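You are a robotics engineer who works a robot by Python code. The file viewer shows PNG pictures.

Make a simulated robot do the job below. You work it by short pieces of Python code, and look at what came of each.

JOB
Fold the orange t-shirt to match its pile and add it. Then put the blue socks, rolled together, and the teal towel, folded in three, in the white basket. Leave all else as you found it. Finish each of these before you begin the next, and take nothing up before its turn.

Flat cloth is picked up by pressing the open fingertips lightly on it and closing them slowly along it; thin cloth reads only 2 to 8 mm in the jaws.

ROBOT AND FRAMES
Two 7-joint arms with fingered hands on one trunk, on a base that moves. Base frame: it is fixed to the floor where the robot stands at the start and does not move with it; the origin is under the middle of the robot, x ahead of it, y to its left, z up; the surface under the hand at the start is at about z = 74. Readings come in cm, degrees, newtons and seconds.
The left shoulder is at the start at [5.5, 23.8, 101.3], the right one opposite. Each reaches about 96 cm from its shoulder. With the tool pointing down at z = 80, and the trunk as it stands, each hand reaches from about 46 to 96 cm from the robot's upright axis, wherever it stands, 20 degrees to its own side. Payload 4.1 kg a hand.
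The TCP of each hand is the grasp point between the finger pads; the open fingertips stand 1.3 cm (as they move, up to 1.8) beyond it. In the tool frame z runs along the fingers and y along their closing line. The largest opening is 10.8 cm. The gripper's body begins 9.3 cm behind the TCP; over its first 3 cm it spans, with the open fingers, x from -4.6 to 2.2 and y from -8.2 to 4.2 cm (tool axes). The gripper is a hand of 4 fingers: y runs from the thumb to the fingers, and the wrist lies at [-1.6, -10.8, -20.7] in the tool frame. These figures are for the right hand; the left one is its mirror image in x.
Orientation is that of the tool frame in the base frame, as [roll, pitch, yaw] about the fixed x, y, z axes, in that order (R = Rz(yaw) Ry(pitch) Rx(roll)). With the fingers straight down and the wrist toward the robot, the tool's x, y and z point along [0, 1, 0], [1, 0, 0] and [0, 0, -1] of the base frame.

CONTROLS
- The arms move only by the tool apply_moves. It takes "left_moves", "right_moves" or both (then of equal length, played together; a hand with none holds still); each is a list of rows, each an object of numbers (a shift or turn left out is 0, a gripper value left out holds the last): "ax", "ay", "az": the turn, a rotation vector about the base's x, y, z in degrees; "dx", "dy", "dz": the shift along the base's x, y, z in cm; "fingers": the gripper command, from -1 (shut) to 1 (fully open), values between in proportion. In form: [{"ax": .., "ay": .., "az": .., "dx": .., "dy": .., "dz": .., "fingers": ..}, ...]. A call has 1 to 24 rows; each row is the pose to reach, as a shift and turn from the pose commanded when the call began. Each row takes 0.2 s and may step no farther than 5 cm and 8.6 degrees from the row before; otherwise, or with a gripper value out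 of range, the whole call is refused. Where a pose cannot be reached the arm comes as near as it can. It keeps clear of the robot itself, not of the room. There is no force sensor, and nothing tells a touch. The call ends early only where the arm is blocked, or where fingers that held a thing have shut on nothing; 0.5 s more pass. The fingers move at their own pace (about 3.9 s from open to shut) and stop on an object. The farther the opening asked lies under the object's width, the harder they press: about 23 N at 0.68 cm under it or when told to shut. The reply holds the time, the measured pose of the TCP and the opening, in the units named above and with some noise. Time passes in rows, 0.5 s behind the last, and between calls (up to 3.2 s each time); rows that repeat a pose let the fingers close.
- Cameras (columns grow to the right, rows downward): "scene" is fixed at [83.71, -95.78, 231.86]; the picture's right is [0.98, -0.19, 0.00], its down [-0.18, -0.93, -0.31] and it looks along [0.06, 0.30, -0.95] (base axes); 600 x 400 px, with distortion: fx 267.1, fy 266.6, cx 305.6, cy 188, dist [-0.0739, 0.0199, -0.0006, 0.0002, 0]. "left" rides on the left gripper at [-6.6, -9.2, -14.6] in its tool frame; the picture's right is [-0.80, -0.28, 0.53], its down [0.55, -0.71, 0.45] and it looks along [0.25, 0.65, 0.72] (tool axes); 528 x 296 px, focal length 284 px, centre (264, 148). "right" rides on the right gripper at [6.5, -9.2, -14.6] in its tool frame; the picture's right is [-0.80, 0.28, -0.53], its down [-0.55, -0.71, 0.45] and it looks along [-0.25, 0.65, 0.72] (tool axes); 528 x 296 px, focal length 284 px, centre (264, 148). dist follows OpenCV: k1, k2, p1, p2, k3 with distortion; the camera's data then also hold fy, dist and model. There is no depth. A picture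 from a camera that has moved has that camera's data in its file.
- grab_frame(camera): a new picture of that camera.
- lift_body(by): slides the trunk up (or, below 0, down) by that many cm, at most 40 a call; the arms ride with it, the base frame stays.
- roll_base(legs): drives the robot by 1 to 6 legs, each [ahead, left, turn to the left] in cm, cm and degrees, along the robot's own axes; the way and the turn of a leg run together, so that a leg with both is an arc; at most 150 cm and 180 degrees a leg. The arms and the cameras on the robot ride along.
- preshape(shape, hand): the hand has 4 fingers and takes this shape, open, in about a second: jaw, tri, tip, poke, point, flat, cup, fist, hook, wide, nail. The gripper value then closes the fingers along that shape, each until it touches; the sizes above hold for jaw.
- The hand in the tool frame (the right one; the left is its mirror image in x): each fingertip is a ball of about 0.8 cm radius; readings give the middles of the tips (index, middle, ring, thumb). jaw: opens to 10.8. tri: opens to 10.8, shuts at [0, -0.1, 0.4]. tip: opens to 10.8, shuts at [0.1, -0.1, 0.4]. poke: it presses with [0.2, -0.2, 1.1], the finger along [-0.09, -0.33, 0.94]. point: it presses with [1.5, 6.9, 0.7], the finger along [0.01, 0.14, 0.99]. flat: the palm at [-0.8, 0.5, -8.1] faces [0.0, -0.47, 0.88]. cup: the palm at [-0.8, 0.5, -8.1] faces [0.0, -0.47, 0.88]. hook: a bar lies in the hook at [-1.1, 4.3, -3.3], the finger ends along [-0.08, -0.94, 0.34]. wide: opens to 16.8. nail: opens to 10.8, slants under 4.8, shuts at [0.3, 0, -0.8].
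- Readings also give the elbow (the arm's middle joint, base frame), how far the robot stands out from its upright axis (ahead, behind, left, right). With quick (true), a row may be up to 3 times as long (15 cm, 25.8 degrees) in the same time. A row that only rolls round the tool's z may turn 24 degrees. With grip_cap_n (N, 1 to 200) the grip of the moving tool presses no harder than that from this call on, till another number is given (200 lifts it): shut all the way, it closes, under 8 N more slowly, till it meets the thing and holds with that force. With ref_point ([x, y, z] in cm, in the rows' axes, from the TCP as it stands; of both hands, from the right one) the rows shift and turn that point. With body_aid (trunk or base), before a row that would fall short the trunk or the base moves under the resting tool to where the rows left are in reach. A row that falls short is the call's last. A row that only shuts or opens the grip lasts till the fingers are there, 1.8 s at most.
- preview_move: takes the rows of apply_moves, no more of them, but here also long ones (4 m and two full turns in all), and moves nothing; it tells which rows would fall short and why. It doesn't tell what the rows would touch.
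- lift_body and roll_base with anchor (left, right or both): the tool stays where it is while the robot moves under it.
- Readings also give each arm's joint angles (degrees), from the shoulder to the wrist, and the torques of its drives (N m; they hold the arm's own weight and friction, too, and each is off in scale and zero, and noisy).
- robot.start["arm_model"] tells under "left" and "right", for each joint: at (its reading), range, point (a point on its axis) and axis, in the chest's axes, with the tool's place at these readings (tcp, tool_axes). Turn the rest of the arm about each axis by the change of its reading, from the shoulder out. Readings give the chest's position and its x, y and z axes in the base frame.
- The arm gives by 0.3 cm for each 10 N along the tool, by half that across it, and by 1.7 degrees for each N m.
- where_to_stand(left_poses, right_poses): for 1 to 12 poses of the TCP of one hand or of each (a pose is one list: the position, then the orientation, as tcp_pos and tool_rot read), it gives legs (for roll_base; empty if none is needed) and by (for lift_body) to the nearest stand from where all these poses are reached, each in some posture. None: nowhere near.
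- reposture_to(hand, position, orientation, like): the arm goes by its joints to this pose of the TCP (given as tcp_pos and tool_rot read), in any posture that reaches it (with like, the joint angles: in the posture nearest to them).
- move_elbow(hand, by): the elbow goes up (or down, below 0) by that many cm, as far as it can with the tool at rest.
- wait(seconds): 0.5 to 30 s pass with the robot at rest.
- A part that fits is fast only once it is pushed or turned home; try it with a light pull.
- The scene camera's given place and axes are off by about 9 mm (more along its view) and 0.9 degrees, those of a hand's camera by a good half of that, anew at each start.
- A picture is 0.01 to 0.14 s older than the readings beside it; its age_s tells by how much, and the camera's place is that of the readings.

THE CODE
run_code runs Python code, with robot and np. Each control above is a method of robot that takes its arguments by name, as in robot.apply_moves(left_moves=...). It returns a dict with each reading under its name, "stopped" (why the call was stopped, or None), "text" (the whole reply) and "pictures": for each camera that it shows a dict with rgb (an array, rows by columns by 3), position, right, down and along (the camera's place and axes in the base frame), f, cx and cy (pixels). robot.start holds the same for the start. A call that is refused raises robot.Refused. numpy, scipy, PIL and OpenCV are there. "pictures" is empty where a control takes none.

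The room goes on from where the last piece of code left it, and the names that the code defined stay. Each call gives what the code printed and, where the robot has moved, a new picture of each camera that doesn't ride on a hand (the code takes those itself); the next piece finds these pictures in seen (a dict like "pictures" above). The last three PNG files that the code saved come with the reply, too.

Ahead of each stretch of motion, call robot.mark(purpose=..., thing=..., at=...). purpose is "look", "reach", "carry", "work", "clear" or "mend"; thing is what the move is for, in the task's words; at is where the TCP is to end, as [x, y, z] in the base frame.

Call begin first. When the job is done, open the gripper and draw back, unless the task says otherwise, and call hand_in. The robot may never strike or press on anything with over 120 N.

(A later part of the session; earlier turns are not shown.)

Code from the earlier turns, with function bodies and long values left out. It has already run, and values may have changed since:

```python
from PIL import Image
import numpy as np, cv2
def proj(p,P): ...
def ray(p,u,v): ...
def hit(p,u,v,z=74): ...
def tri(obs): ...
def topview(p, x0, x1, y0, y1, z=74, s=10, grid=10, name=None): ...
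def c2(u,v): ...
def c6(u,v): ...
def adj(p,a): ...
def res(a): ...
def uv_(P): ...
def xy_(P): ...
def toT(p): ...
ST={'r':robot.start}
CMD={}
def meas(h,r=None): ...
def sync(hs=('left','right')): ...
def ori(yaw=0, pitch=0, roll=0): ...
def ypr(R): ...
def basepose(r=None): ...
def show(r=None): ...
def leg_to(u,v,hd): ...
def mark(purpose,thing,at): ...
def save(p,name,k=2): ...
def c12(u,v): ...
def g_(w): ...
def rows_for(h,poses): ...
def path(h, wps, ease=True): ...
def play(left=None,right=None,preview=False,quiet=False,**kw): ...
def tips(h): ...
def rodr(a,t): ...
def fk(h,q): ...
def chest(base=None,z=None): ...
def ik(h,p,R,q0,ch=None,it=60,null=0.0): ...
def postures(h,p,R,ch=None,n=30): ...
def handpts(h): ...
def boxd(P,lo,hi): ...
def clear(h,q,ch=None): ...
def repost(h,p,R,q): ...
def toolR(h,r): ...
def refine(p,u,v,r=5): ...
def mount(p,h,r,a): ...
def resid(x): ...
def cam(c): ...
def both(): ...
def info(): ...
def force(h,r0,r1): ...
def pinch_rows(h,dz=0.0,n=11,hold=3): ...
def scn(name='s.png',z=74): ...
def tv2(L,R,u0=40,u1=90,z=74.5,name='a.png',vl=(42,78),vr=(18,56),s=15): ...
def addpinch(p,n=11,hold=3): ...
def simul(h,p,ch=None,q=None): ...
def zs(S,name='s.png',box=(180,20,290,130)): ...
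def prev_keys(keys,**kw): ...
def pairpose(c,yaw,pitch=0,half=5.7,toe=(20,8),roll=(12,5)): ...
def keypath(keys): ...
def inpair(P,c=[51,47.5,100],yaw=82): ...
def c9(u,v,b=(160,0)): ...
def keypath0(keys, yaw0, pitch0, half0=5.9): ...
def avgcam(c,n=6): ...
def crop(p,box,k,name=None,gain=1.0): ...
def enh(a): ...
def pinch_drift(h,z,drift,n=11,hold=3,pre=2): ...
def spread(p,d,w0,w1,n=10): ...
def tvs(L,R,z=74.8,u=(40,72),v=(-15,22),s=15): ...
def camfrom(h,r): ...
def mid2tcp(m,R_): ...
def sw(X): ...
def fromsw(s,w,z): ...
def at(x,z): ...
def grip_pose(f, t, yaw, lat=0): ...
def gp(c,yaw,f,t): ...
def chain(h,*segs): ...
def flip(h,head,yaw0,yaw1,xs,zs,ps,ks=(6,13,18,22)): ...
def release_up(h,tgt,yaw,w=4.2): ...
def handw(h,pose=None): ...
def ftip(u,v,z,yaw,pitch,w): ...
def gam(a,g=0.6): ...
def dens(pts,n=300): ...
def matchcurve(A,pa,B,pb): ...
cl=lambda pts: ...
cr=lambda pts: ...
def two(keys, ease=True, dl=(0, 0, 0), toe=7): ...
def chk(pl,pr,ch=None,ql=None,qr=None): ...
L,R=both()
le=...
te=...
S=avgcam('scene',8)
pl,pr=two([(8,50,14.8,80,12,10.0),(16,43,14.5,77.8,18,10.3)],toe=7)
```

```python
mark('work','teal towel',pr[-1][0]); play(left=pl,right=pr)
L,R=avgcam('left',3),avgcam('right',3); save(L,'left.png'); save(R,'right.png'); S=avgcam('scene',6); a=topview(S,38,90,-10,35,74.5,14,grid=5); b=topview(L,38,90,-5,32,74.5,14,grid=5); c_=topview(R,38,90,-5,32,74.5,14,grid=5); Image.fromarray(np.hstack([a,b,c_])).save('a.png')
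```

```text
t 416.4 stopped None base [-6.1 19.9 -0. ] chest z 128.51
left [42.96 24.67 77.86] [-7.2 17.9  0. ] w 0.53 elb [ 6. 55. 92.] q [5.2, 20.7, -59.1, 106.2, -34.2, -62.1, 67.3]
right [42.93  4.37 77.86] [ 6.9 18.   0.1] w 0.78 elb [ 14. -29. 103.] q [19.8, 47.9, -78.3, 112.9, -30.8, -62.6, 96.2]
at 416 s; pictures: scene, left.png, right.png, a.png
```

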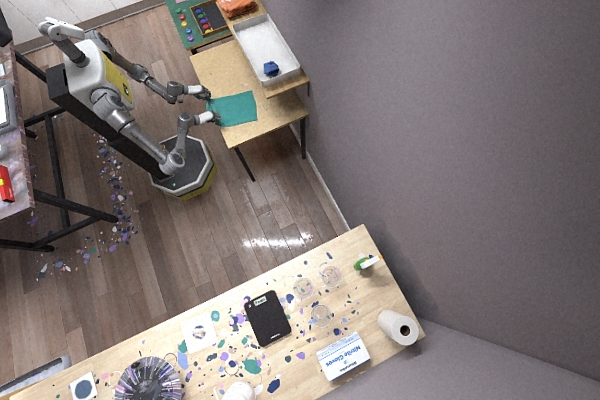

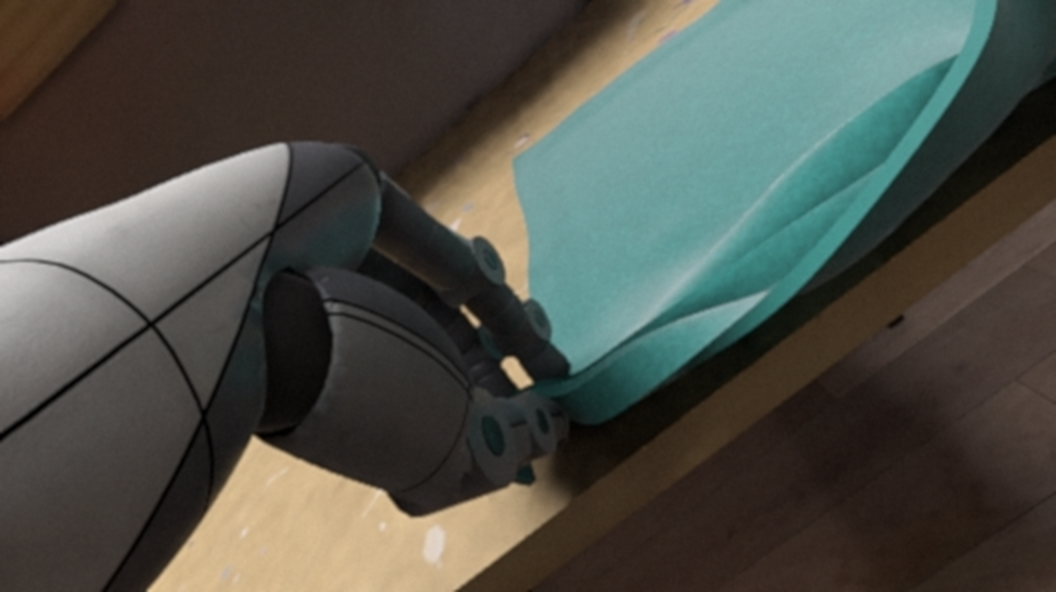

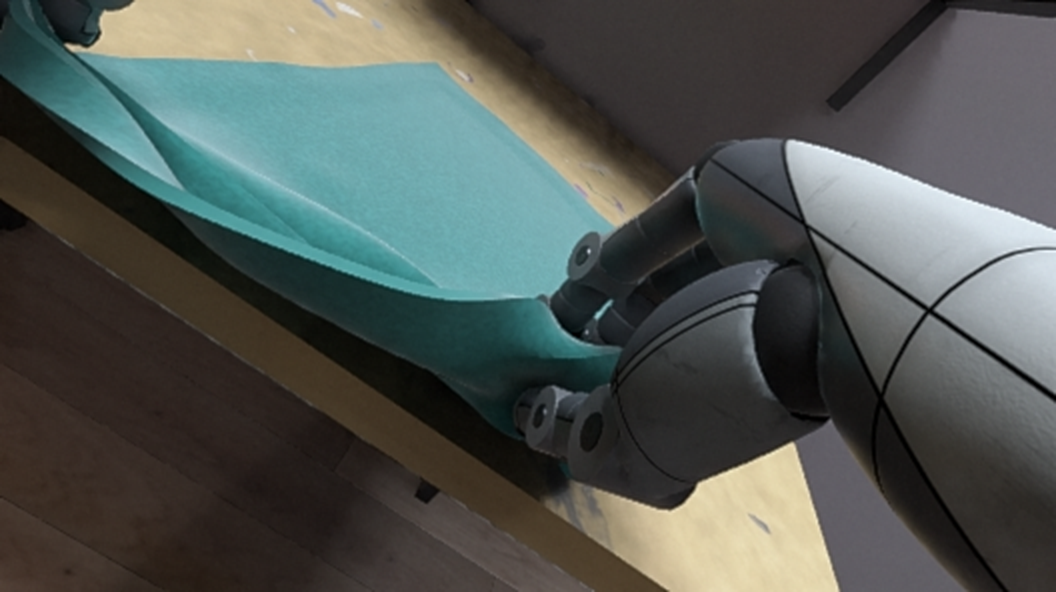

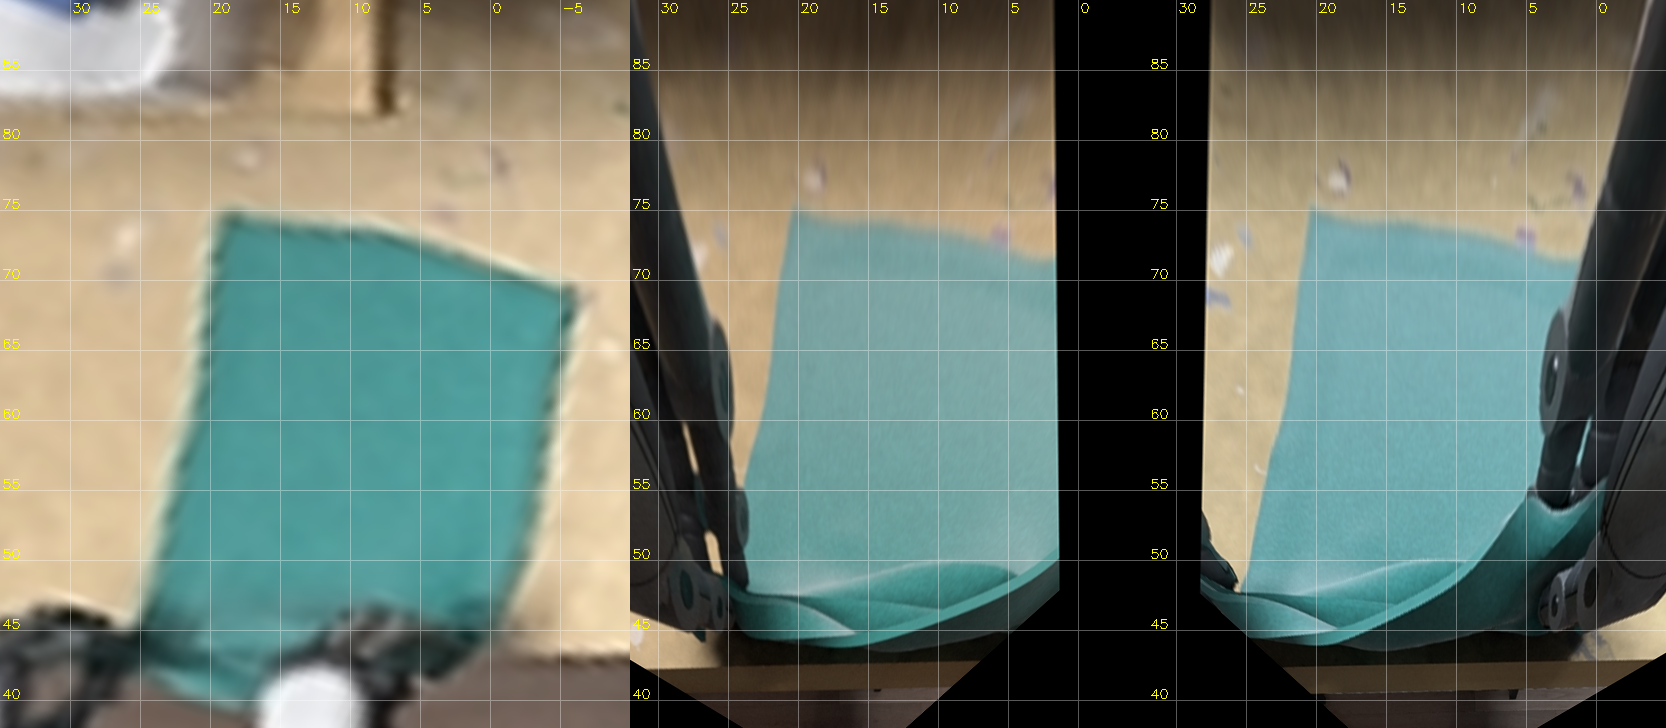

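```python
PL,RL,_=CMD['left']; PR,RR,_=CMD['right']
pl=path('left',[(7,PL+[-0.3,0,-0.2],None,3.4),(12,PL+[-1.5,0.3,3.5],None,4.2),(22,(47,29,88),ori(-10,6),4.2)],ease=False)
pr=path('right',[(7,PR+[-1.5,0,-0.3],None,3.4),(12,PR+[-6,0,1.5],None,4.2),(16,PR+[-4.5,0,7],ori(6,12),4.2),(22,(45,2,88),ori(4,6),4.2)],ease=False)
chk(pl,pr)
mark('clear','teal towel',pr[-1][0]); play(left=pl,right=pr)
def look3(u=(32,84),v=(-10,35),z=74.5,s=13):
    global L,R,S
    L,R=avgcam('left',3),avgcam('right',3); save(L,'left.png'); save(R,'right.png'); S=avgcam('scene',6)
    Image.fromarray(np.hstack([topview(X,*u,*v,z,s,grid=5) for X in (S,L,R)])).save('a.png')
look3()
```

```text
left margin 22 err 0.0 shelf 24.6 q [ 17.  26. -49. 122.  -2. -83.  51.]
right margin 11 err 0.0 shelf 26.9 q [ 31.  55. -71. 130.   1. -76.  84.]
gap 7.0
t 421.3 stopped None base [-6.1 19.9 -0. ] chest z 128.54
left [47.   28.97 87.99] [-10.2   5.8  -0. ] w 4.2 elb [15. 58. 95.] q [17.4, 25.6, -49.7, 122.5, -2.5, -83.4, 50.8]
right [45.02  2.01 88.05] [4.1 6.  0.1] w 4.1 elb [ 19. -32. 109.] q [30.4, 55.3, -71.7, 130.7, 0.9, -75.7, 84.5]
at 421 s; pictures: scene, left.png, right.png, a.png
```

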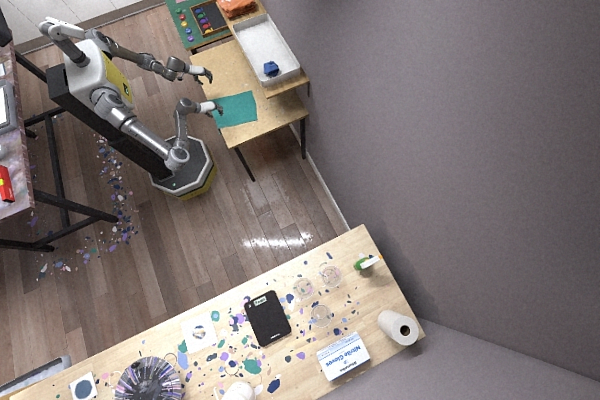

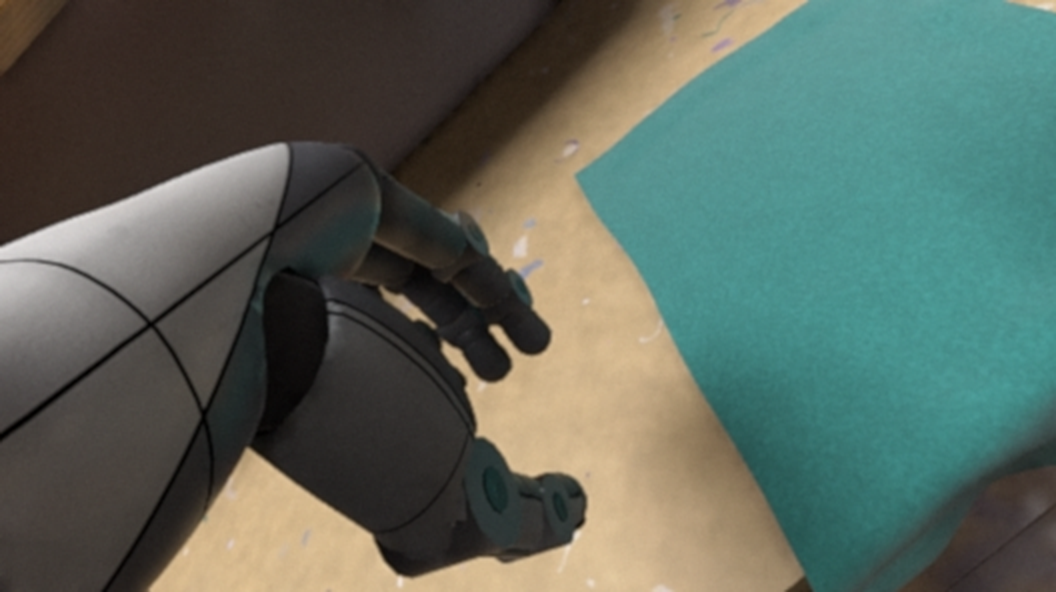

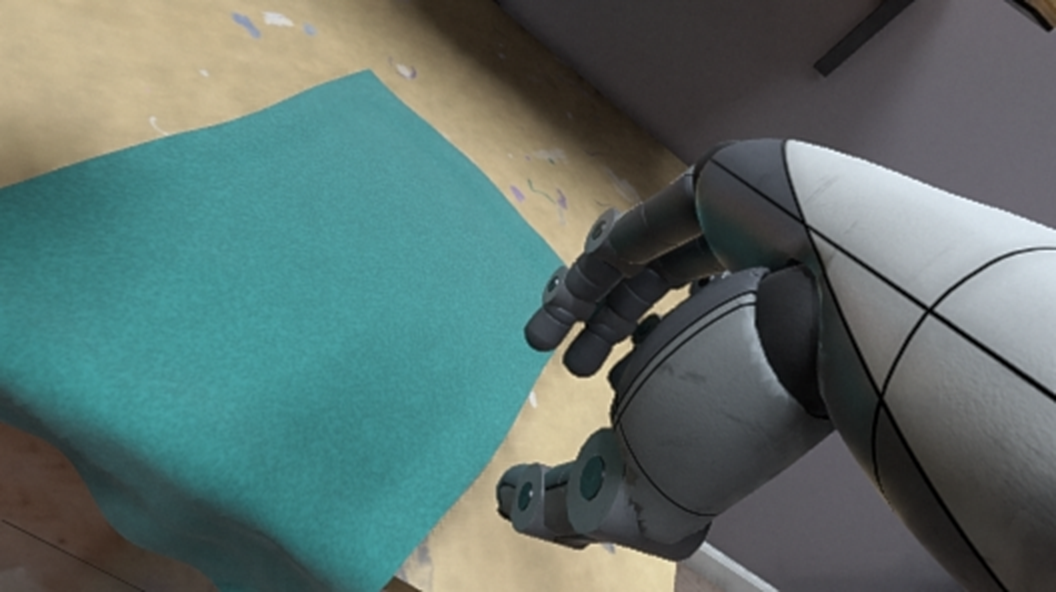

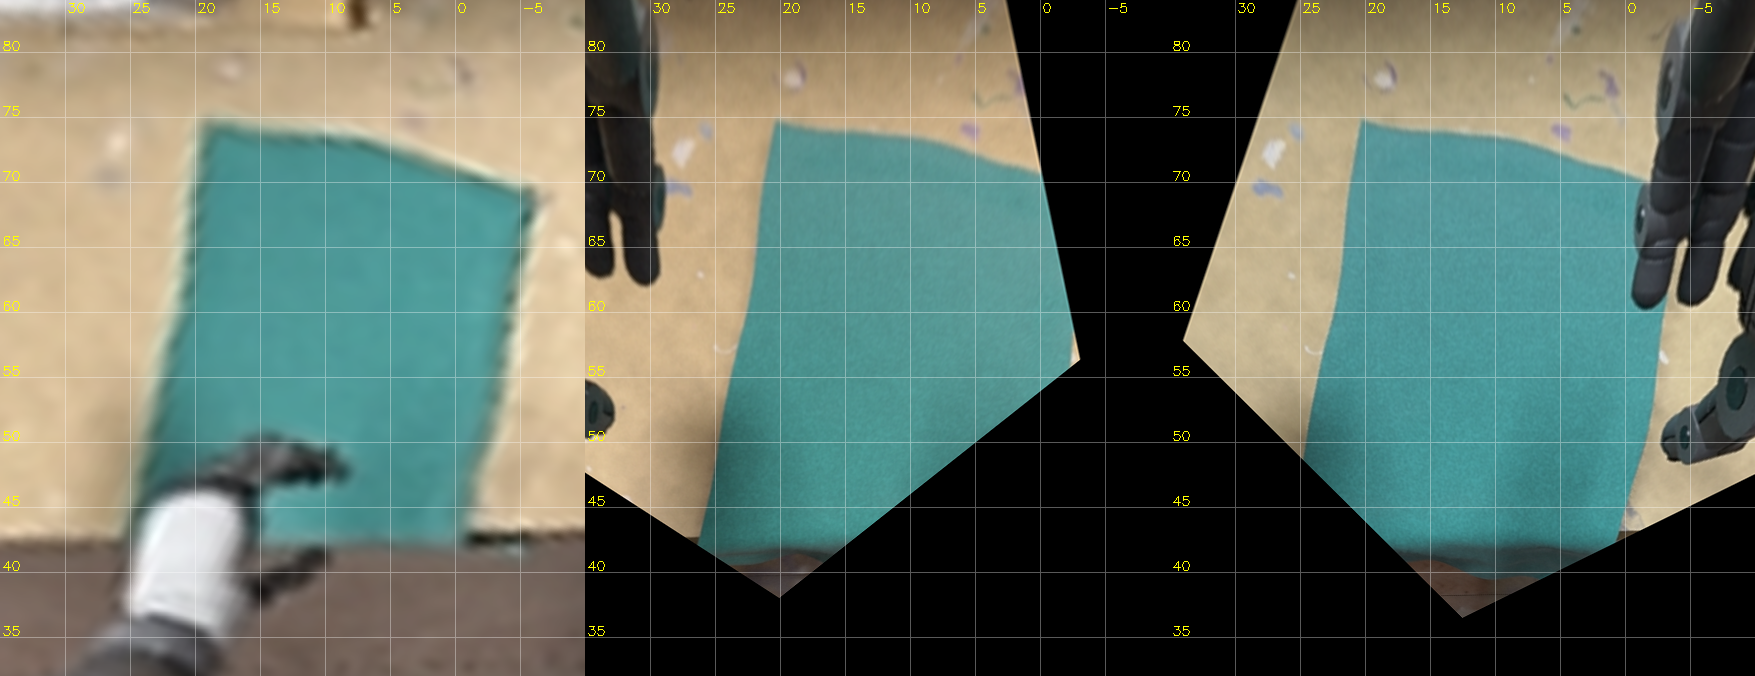

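```python
sv={h:list(CMD[h]) for h in CMD}
BASE=(1,14,0); ch=chest(BASE,128.5); d=np.array([7.1,-5.9,0])
for h in CMD: CMD[h]=[CMD[h][0]+d,CMD[h][1],CMD[h][2]]
def plan_far():
    pl=path('left',[(9,(69.5,18.6,80.5),ori(-13,4),4.2),(14,(71.2,18.3,76.6),ori(-13,1),4.2)])
    pr=path('right',[(9,(65.5,-1.7,80.5),ori(-6,4),4.2),(14,(67.3,-1.7,76.6),ori(-6,1),4.2)])
    return pl,pr
pl,pr=plan_far(); ql,qr=chk(pl,pr,ch)
CMD['left']=list(pl[-1]); CMD['right']=list(pr[-1])
p2=two([(8,69,13.4,77,0,10.1),(14,66,13.4,82,8,10.1),(20,61,13.4,81.5,22,10.1),(26,57.4,13.4,77.2,35,10.1)],toe=5); ql,qr=chk(*p2,ch,ql,qr)
CMD['left']=list(p2[0][-1]); CMD['right']=list(p2[1][-1])
p3=two([(10,42,13.4,82,35,10.1),(16,41,13.4,74,45,10.1)],toe=5); ql,qr=chk(*p3,ch,ql,qr)
CMD['left']=list(p3[0][-1]); CMD['right']=list(p3[1][-1])
p4=two([(10,48,13.4,84,10,10.1),(24,60,13.4,78,-40,10.1)],toe=5); ql,qr=chk(*p4,ch,ql,qr)
for h in sv: CMD[h]=sv[h]
```

```text
left margin 24 err 0.0 shelf 10.2 q [ 36.  14. -50.  72.  11. -56.  45.]
right margin 16 err 0.0 shelf 13.4 q [ 40.  36. -71.  88.  12. -62.  83.]
gap 4.6
left margin 37 err 0.0 shelf 10.7 q [  1.  18. -45.  90. -62. -38.  86.]
right margin 42 err 0.0 shelf 12.0 q [ 21.  35. -75.  92. -51. -59. 108.]
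gap 4.6
left margin 32 err 0.0 shelf 25.1 q [ -13.   25.  -53.   90. -100.  -47.  120.]
right margin 30 err 0.0 shelf 25.1 q [  7.  36. -83.  92. -79. -73. 122.]
gap 6.0
left margin 13 err 0.0 shelf 5.4 q [  37.    6.  -29.   71.   26. -100.   31.]
right margin 19 err 0.0 shelf 5.4 q [ 48.  25. -60.  78.  56. -86.  50.]
gap 2.9
at 421 s; pictures: none, as the robot has not moved
```

```python
mark('reach','teal towel',(67.3,-1.7,76.6))
ST['r']=robot.roll_base(legs=[leg_to(*BASE)]); sync()
pl,pr=plan_far(); chk(pl,pr); play(left=pl,right=pr); info()
L,R=both(); 
def overlay(z=74.5,u=(58,80),v=(-9,25),s=22):
    ims=[]
    for X in (L,R):
        a=topview(X,*u,*v,z,s,grid=5)
        for h in CMD:
            P,R_=meas(h)
            for t in R_.apply(tips(h))+P: cv2.circle(a,(int((v[1]-t[1])*s),int((u[1]-t[0])*s)),int(0.8*s),(255,0,0),1)
        ims.append(a)
    Image.fromarray(np.hstack(ims)).save('a.png')
overlay()
```

```text
left margin 23 err 0.0 shelf 10.2 q [ 36.  14. -50.  73.  10. -56.  45.]
right margin 15 err 0.0 shelf 13.3 q [ 39.  36. -71.  89.  11. -63.  84.]
gap 4.6
t 426.2 stopped None base [ 1.1 14.2  0.6] chest z 128.46
left [71.22 18.24 76.52] [-13.1   1.   -0.3] w 4.2 elb [33. 43. 99.] q [35.3, 13.8, -49.6, 73.9, 9.9, -56.9, 45.0]
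right [67.29 -1.75 76.57] [-5.9  1.1 -0.2] w 4.1 elb [ 34. -27. 105.] q [39.0, 36.5, -70.7, 90.3, 10.6, -63.3, 83.7]
left tips [[-0.86, 2.96, 0.43], [1.02, 2.94, 0.42], [2.85, 3.06, 0.01], [0.19, -2.87, 0.29]] tipz [76.15 76.15 76.55 76.18] err [ 0.02 -0.06 -0.08] tq [24.92, 1.05, 7.07, 7.7, -1.51, 0.65, 0.09]
right tips [[0.86, 2.88, 0.42], [-0.98, 2.89, 0.36], [-2.81, 2.86, 0.01], [-0.26, -2.94, 0.28]] tipz [76.2  76.27 76.62 76.23] err [-0.01 -0.05 -0.03] tq [19.9, 7.11, 10.15, 4.59, -1.12, 0.0, -0.32]
at 426 s; pictures: scene, left.png, right.png, a.png
```

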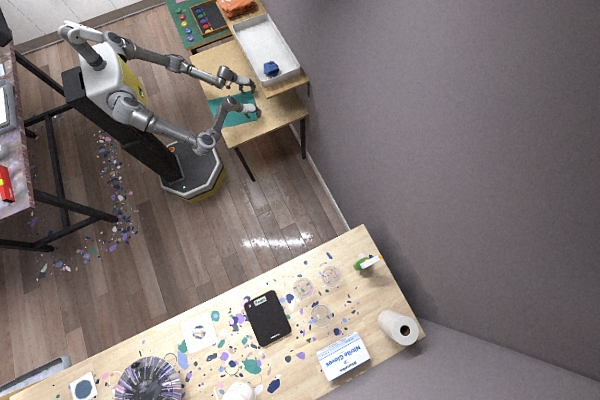

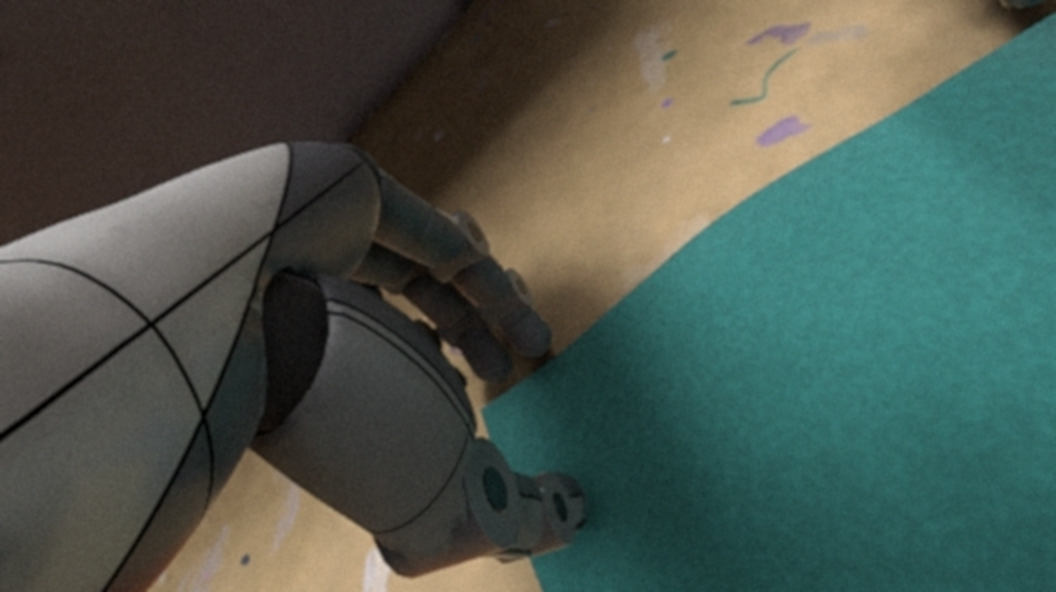

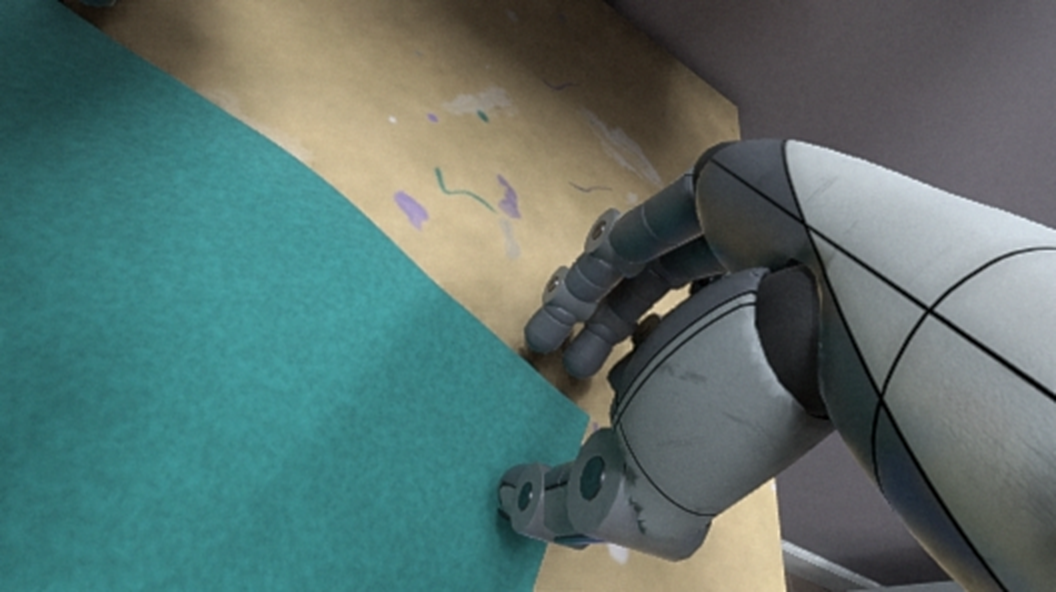

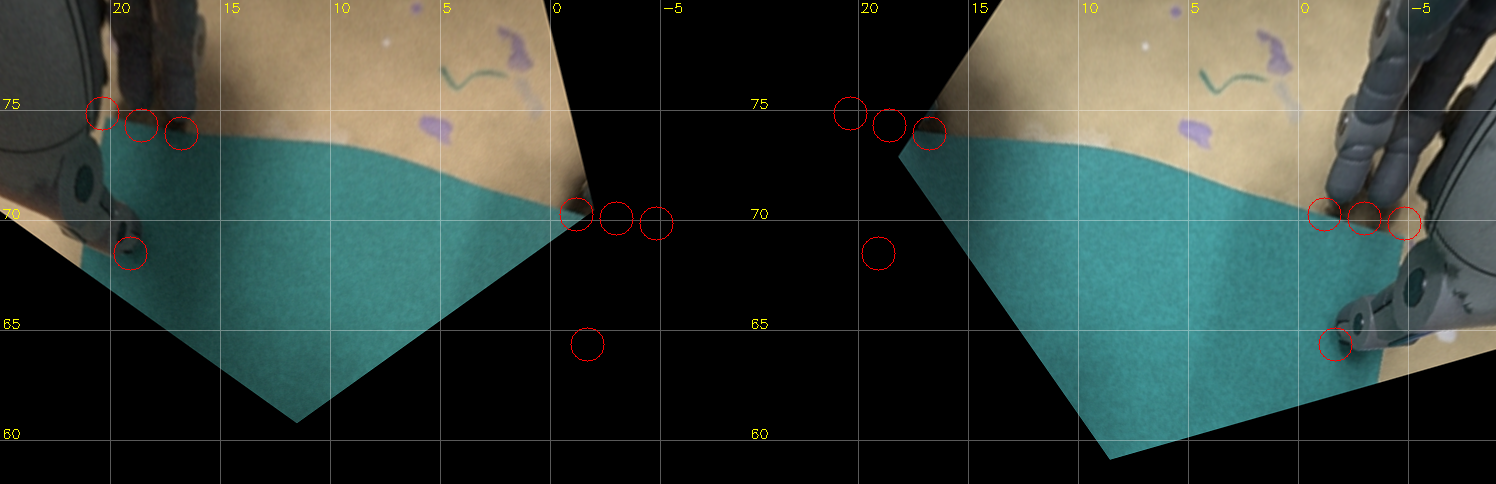

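```python
CMD_L=CMD['left'][0].copy()
def pin(h,dxy,z,drift,n=11,hold=3,pre=3):
    p,R_,g=CMD[h]; p1=np.array([p[0]+dxy[0],p[1]+dxy[1],z]); y=R_.apply([0,1,0]); y[2]=0; y/=np.linalg.norm(y)
    out=[(p+(p1-p)*(i+1)/pre,R_,g) for i in range(pre)]
    out+=[(p1+y*drift*i/n,R_,g+(-1-g)*i/n) for i in range(1,n+1)]
    return out+[out[-1]]*hold
pl=pin('left',(-0.35,-0.2),75.4,-1.6); pr=pin('right',(-0.4,0),75.4,0)
mark('reach','teal towel',pr[-1][0]); play(left=pl,right=pr,grip_cap_n=25); info()
L,R=both()
```

```text
t 430.1 stopped None base [ 1.1 14.2  0.6] chest z 128.46
left [69.27 18.39 75.42] [-13.1   1.2  -0.3] w 0.49 elb [32. 43. 98.] q [32.5, 14.1, -49.9, 76.2, 7.5, -57.0, 45.9]
right [66.91 -1.69 75.52] [-5.9  1.2 -0.1] w 1.03 elb [ 34. -27. 104.] q [38.0, 35.9, -70.9, 89.1, 9.3, -62.3, 84.1]
left tips [[-0.74, 1.14, 0.45], [1.02, 0.37, 0.16], [2.82, 0.62, 0.05], [-0.42, 0.5, -0.18]] tipz [75.   75.26 75.37 75.61] err [-0.02 -0.07  0.02] tq [21.1, 1.96, 6.05, 7.24, -1.15, 0.36, 0.04]
right tips [[0.86, 1.27, 0.41], [-0.97, 1.4, 0.45], [-2.74, 0.9, 0.09], [0.16, -0.39, 0.06]] tipz [75.14 75.1  75.45 75.45] err [0.01 0.01 0.12] tq [17.28, 6.21, 8.7, 3.51, -0.59, -0.22, -0.35]
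at 430 s; pictures: scene, left.png, right.png
```

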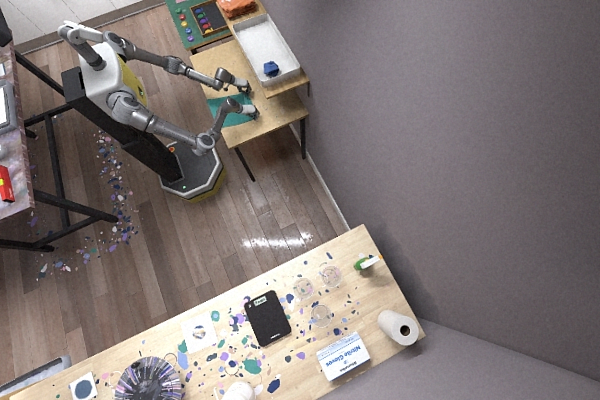

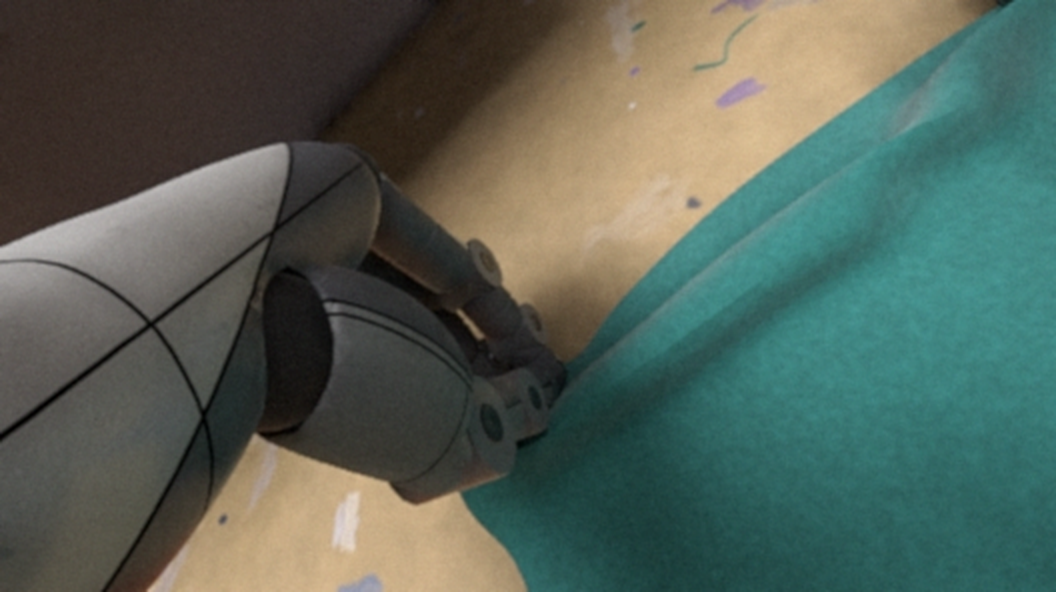

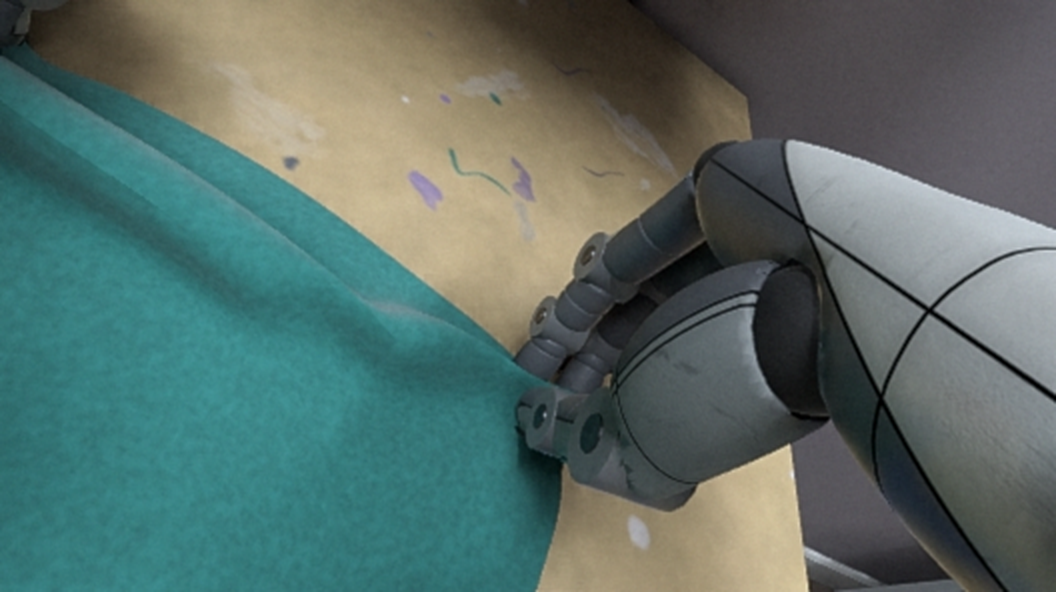

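```python
L,R=avgcam('left',8),avgcam('right',4)
Image.fromarray(gam(crop(L,(210,130,340,270),7),0.55)).save('l.png'); Image.fromarray(gam(crop(R,(0,0,80,70),10),0.55)).save('r.png')
```

```text
at 430 s; pictures: l.png, r.png
```

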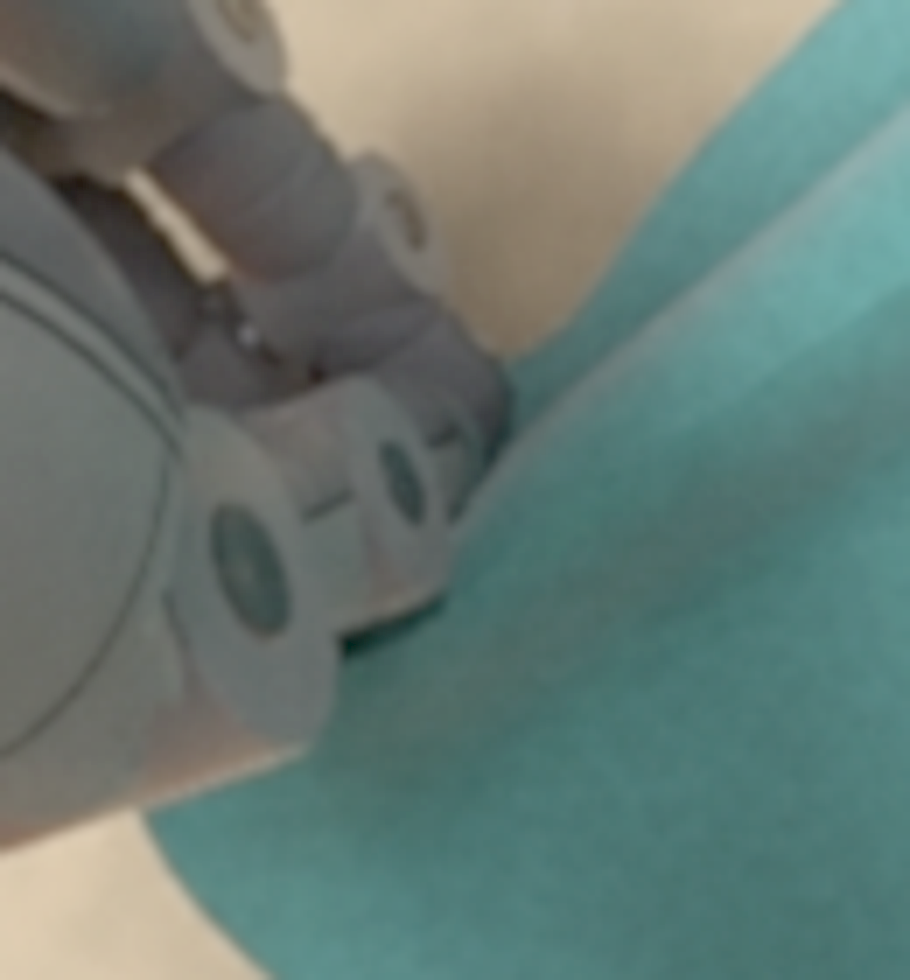

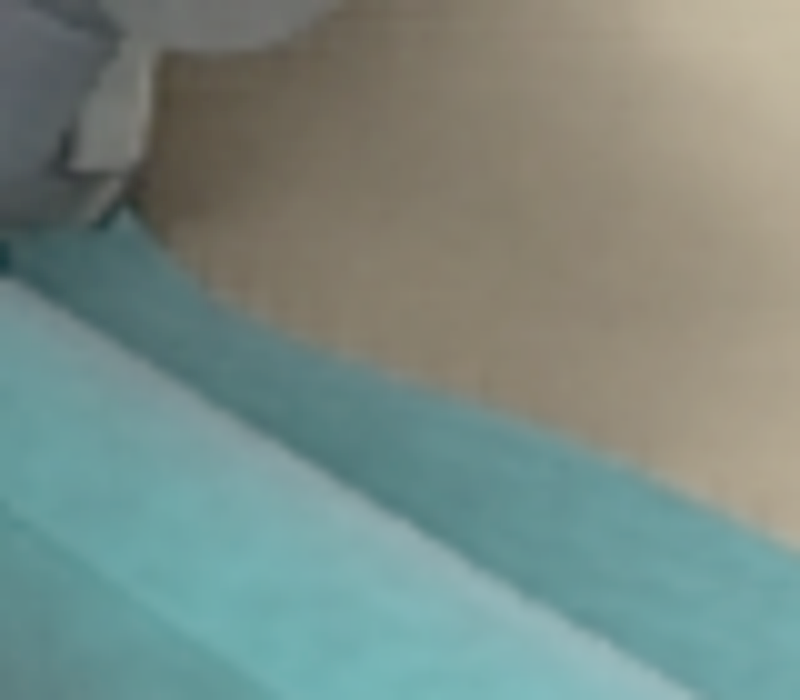

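```python
pl=path('left',[(3,(69.3,18.3,77.3),None,0.3),(12,(69.3,18.0,77.3),ori(-11,3),4.6)],ease=False)
mark('mend','teal towel',pl[-1][0]); play(left=pl,quiet=True)
L,R=both(); overlay()
```

```text
at 433 s; pictures: scene, left.png, right.png, a.png
```

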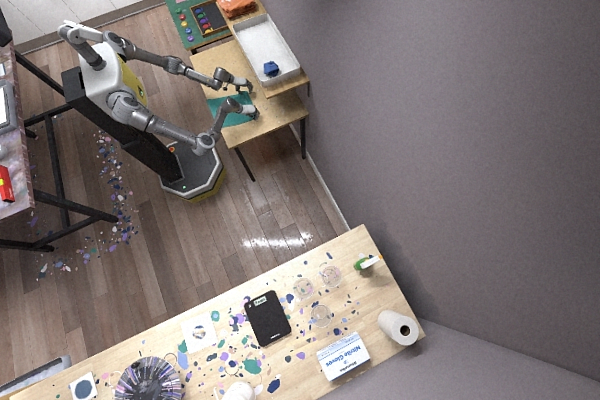

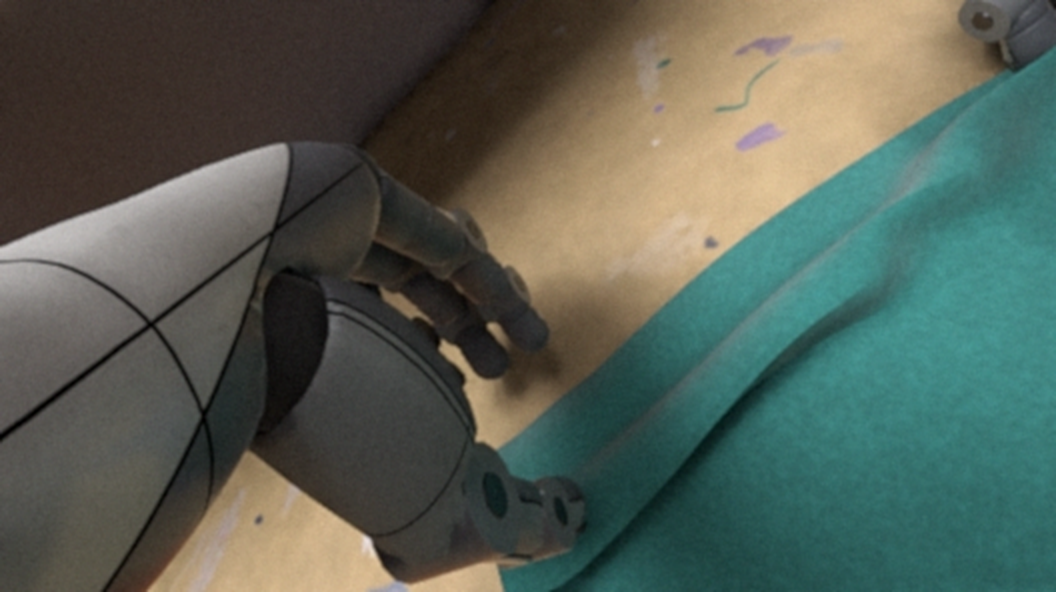

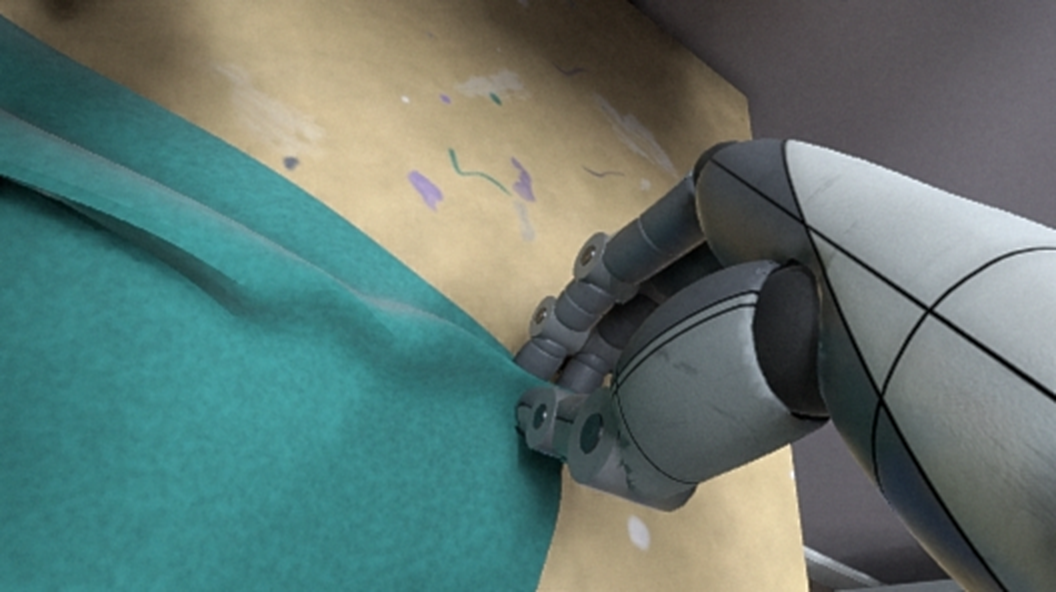

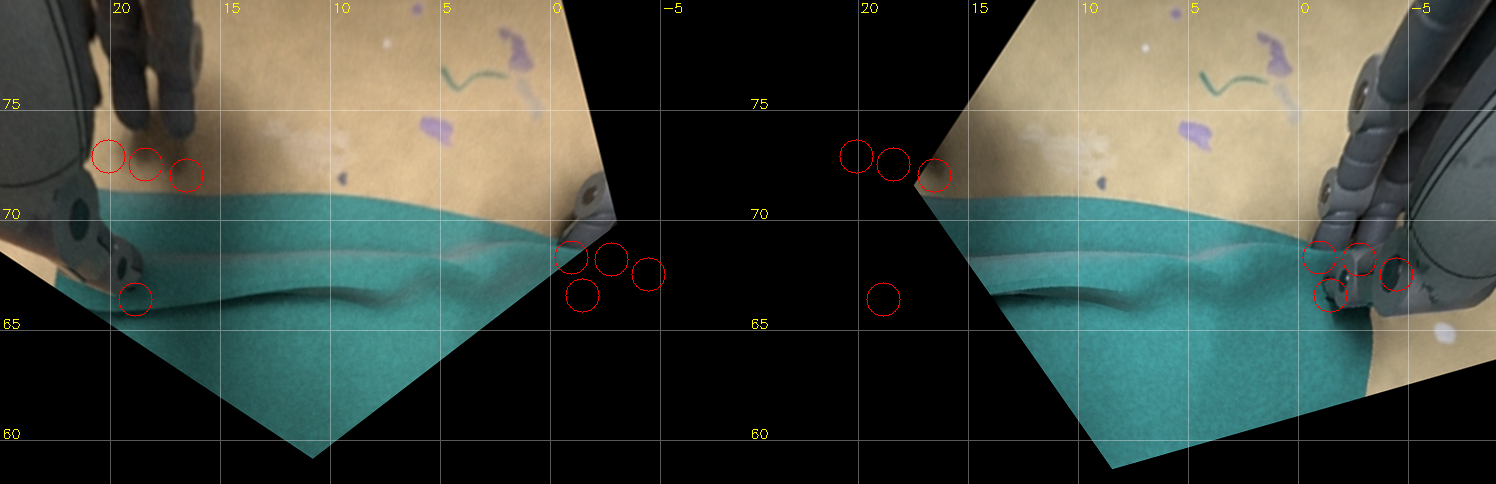

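```python
P,R_,g0=CMD['left']
a=path('left',[(4,(68.9,18.2,75.35),ori(-9,1.5),4.6)]); sv=list(CMD['left']); CMD['left']=list(a[-1]); pl=a+pin('left',(0,0),75.3,0.3,n=12,hold=3,pre=1); CMD['left']=sv
mark('mend','teal towel',pl[-1][0]); play(left=pl); info()
L,R=avgcam('left',4),avgcam('right',2); Image.fromarray(gam(crop(L,(0,0,528,296),2))).save('left.png'); save(R,'right.png')
```

```text
t 439.2 stopped None base [ 1.1 14.2  0.6] chest z 128.58
left [69.21 18.17 75.45] [-9.2  1.9  0.1] w 0.25 elb [31. 42. 98.] q [32.0, 12.7, -49.8, 75.4, 3.2, -58.6, 50.3]
right [66.89 -1.69 75.52] [-5.9  1.2 -0.2] w 1.03 elb [ 34. -27. 104.] q [38.0, 35.8, -70.9, 88.9, 9.2, -62.2, 84.1]
left tips [[-0.94, 0.94, 0.4], [0.97, 0.42, 0.03], [2.79, 0.48, 0.01], [-0.32, 0.18, -0.11]] tipz [75.08 75.44 75.46 75.57] err [0.02 0.02 0.15] tq [19.8, 0.74, 5.14, 6.79, -0.73, 0.21, 0.07]
right tips [[0.86, 1.27, 0.41], [-1.05, 1.29, 0.37], [-2.74, 0.9, 0.09], [0.16, -0.39, 0.06]] tipz [75.13 75.18 75.46 75.45] err [-0.01  0.01  0.12] tq [17.29, 6.35, 8.69, 3.62, -0.65, -0.17, -0.34]
at 439 s; pictures: scene, left.png, right.png
```

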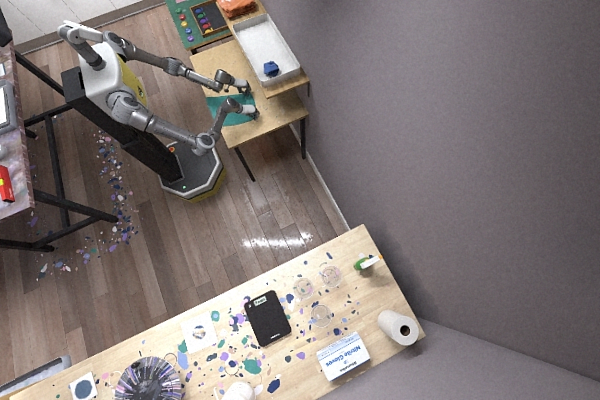

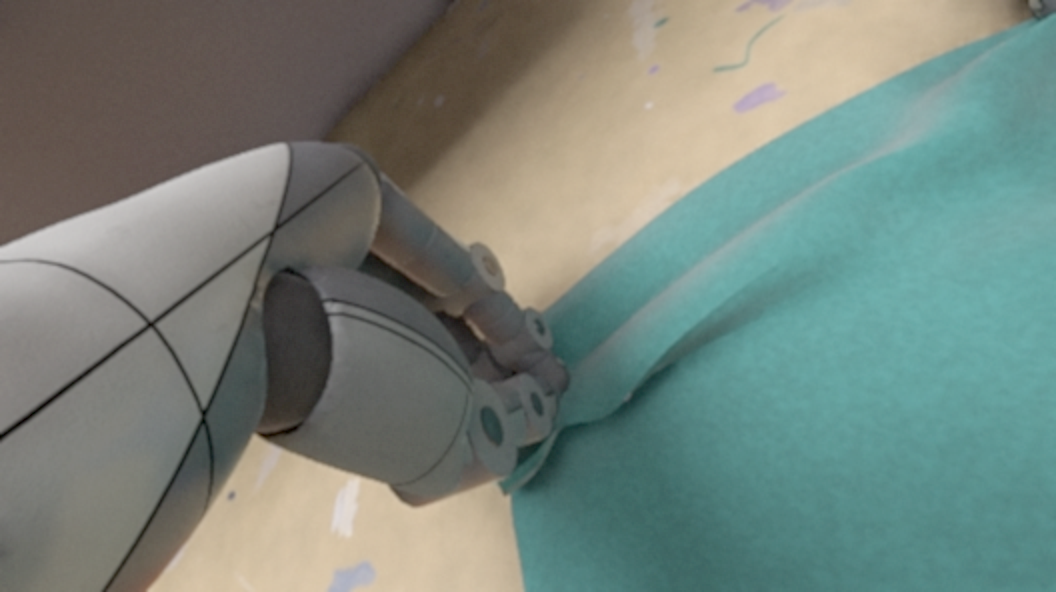

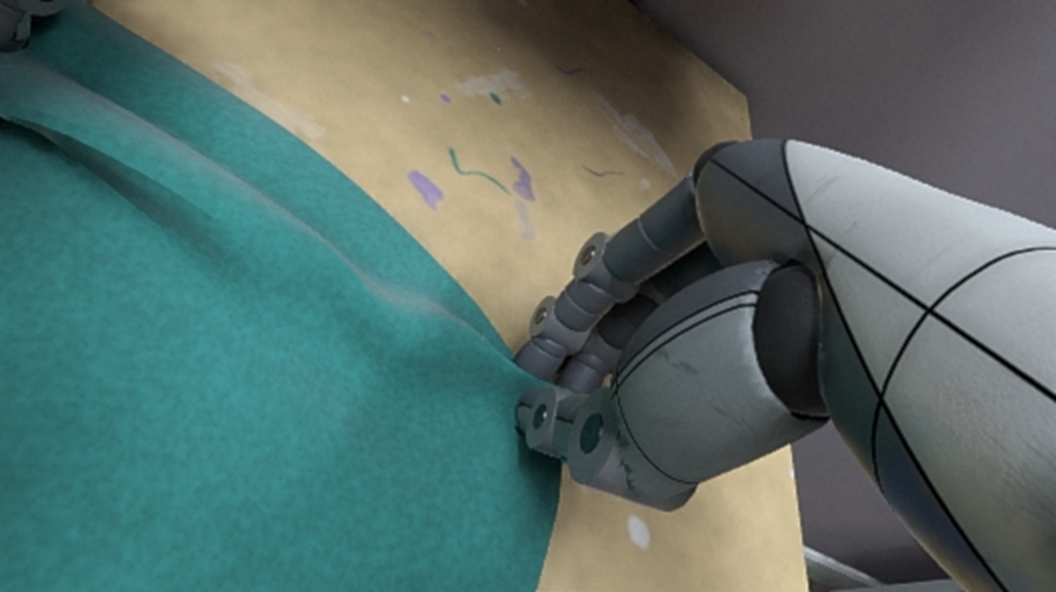

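```python
pl=path('left',[(3,(69.3,18.2,77.3),None,0.3),(12,(69.6,18.2,77.6),ori(-9,-12),4.6)],ease=False)
mark('mend','teal towel',pl[-1][0]); play(left=pl,quiet=True)
L,R=both(); S=avgcam('scene',4); overlay(); a=np.array(Image.open('a.png')); b=topview(S,36,80,-9,32,74.5,11,grid=5); Image.fromarray(np.hstack([a,b])).save('a.png')
```

```text
at 442 s; pictures: scene, left.png, right.png, a.png
```

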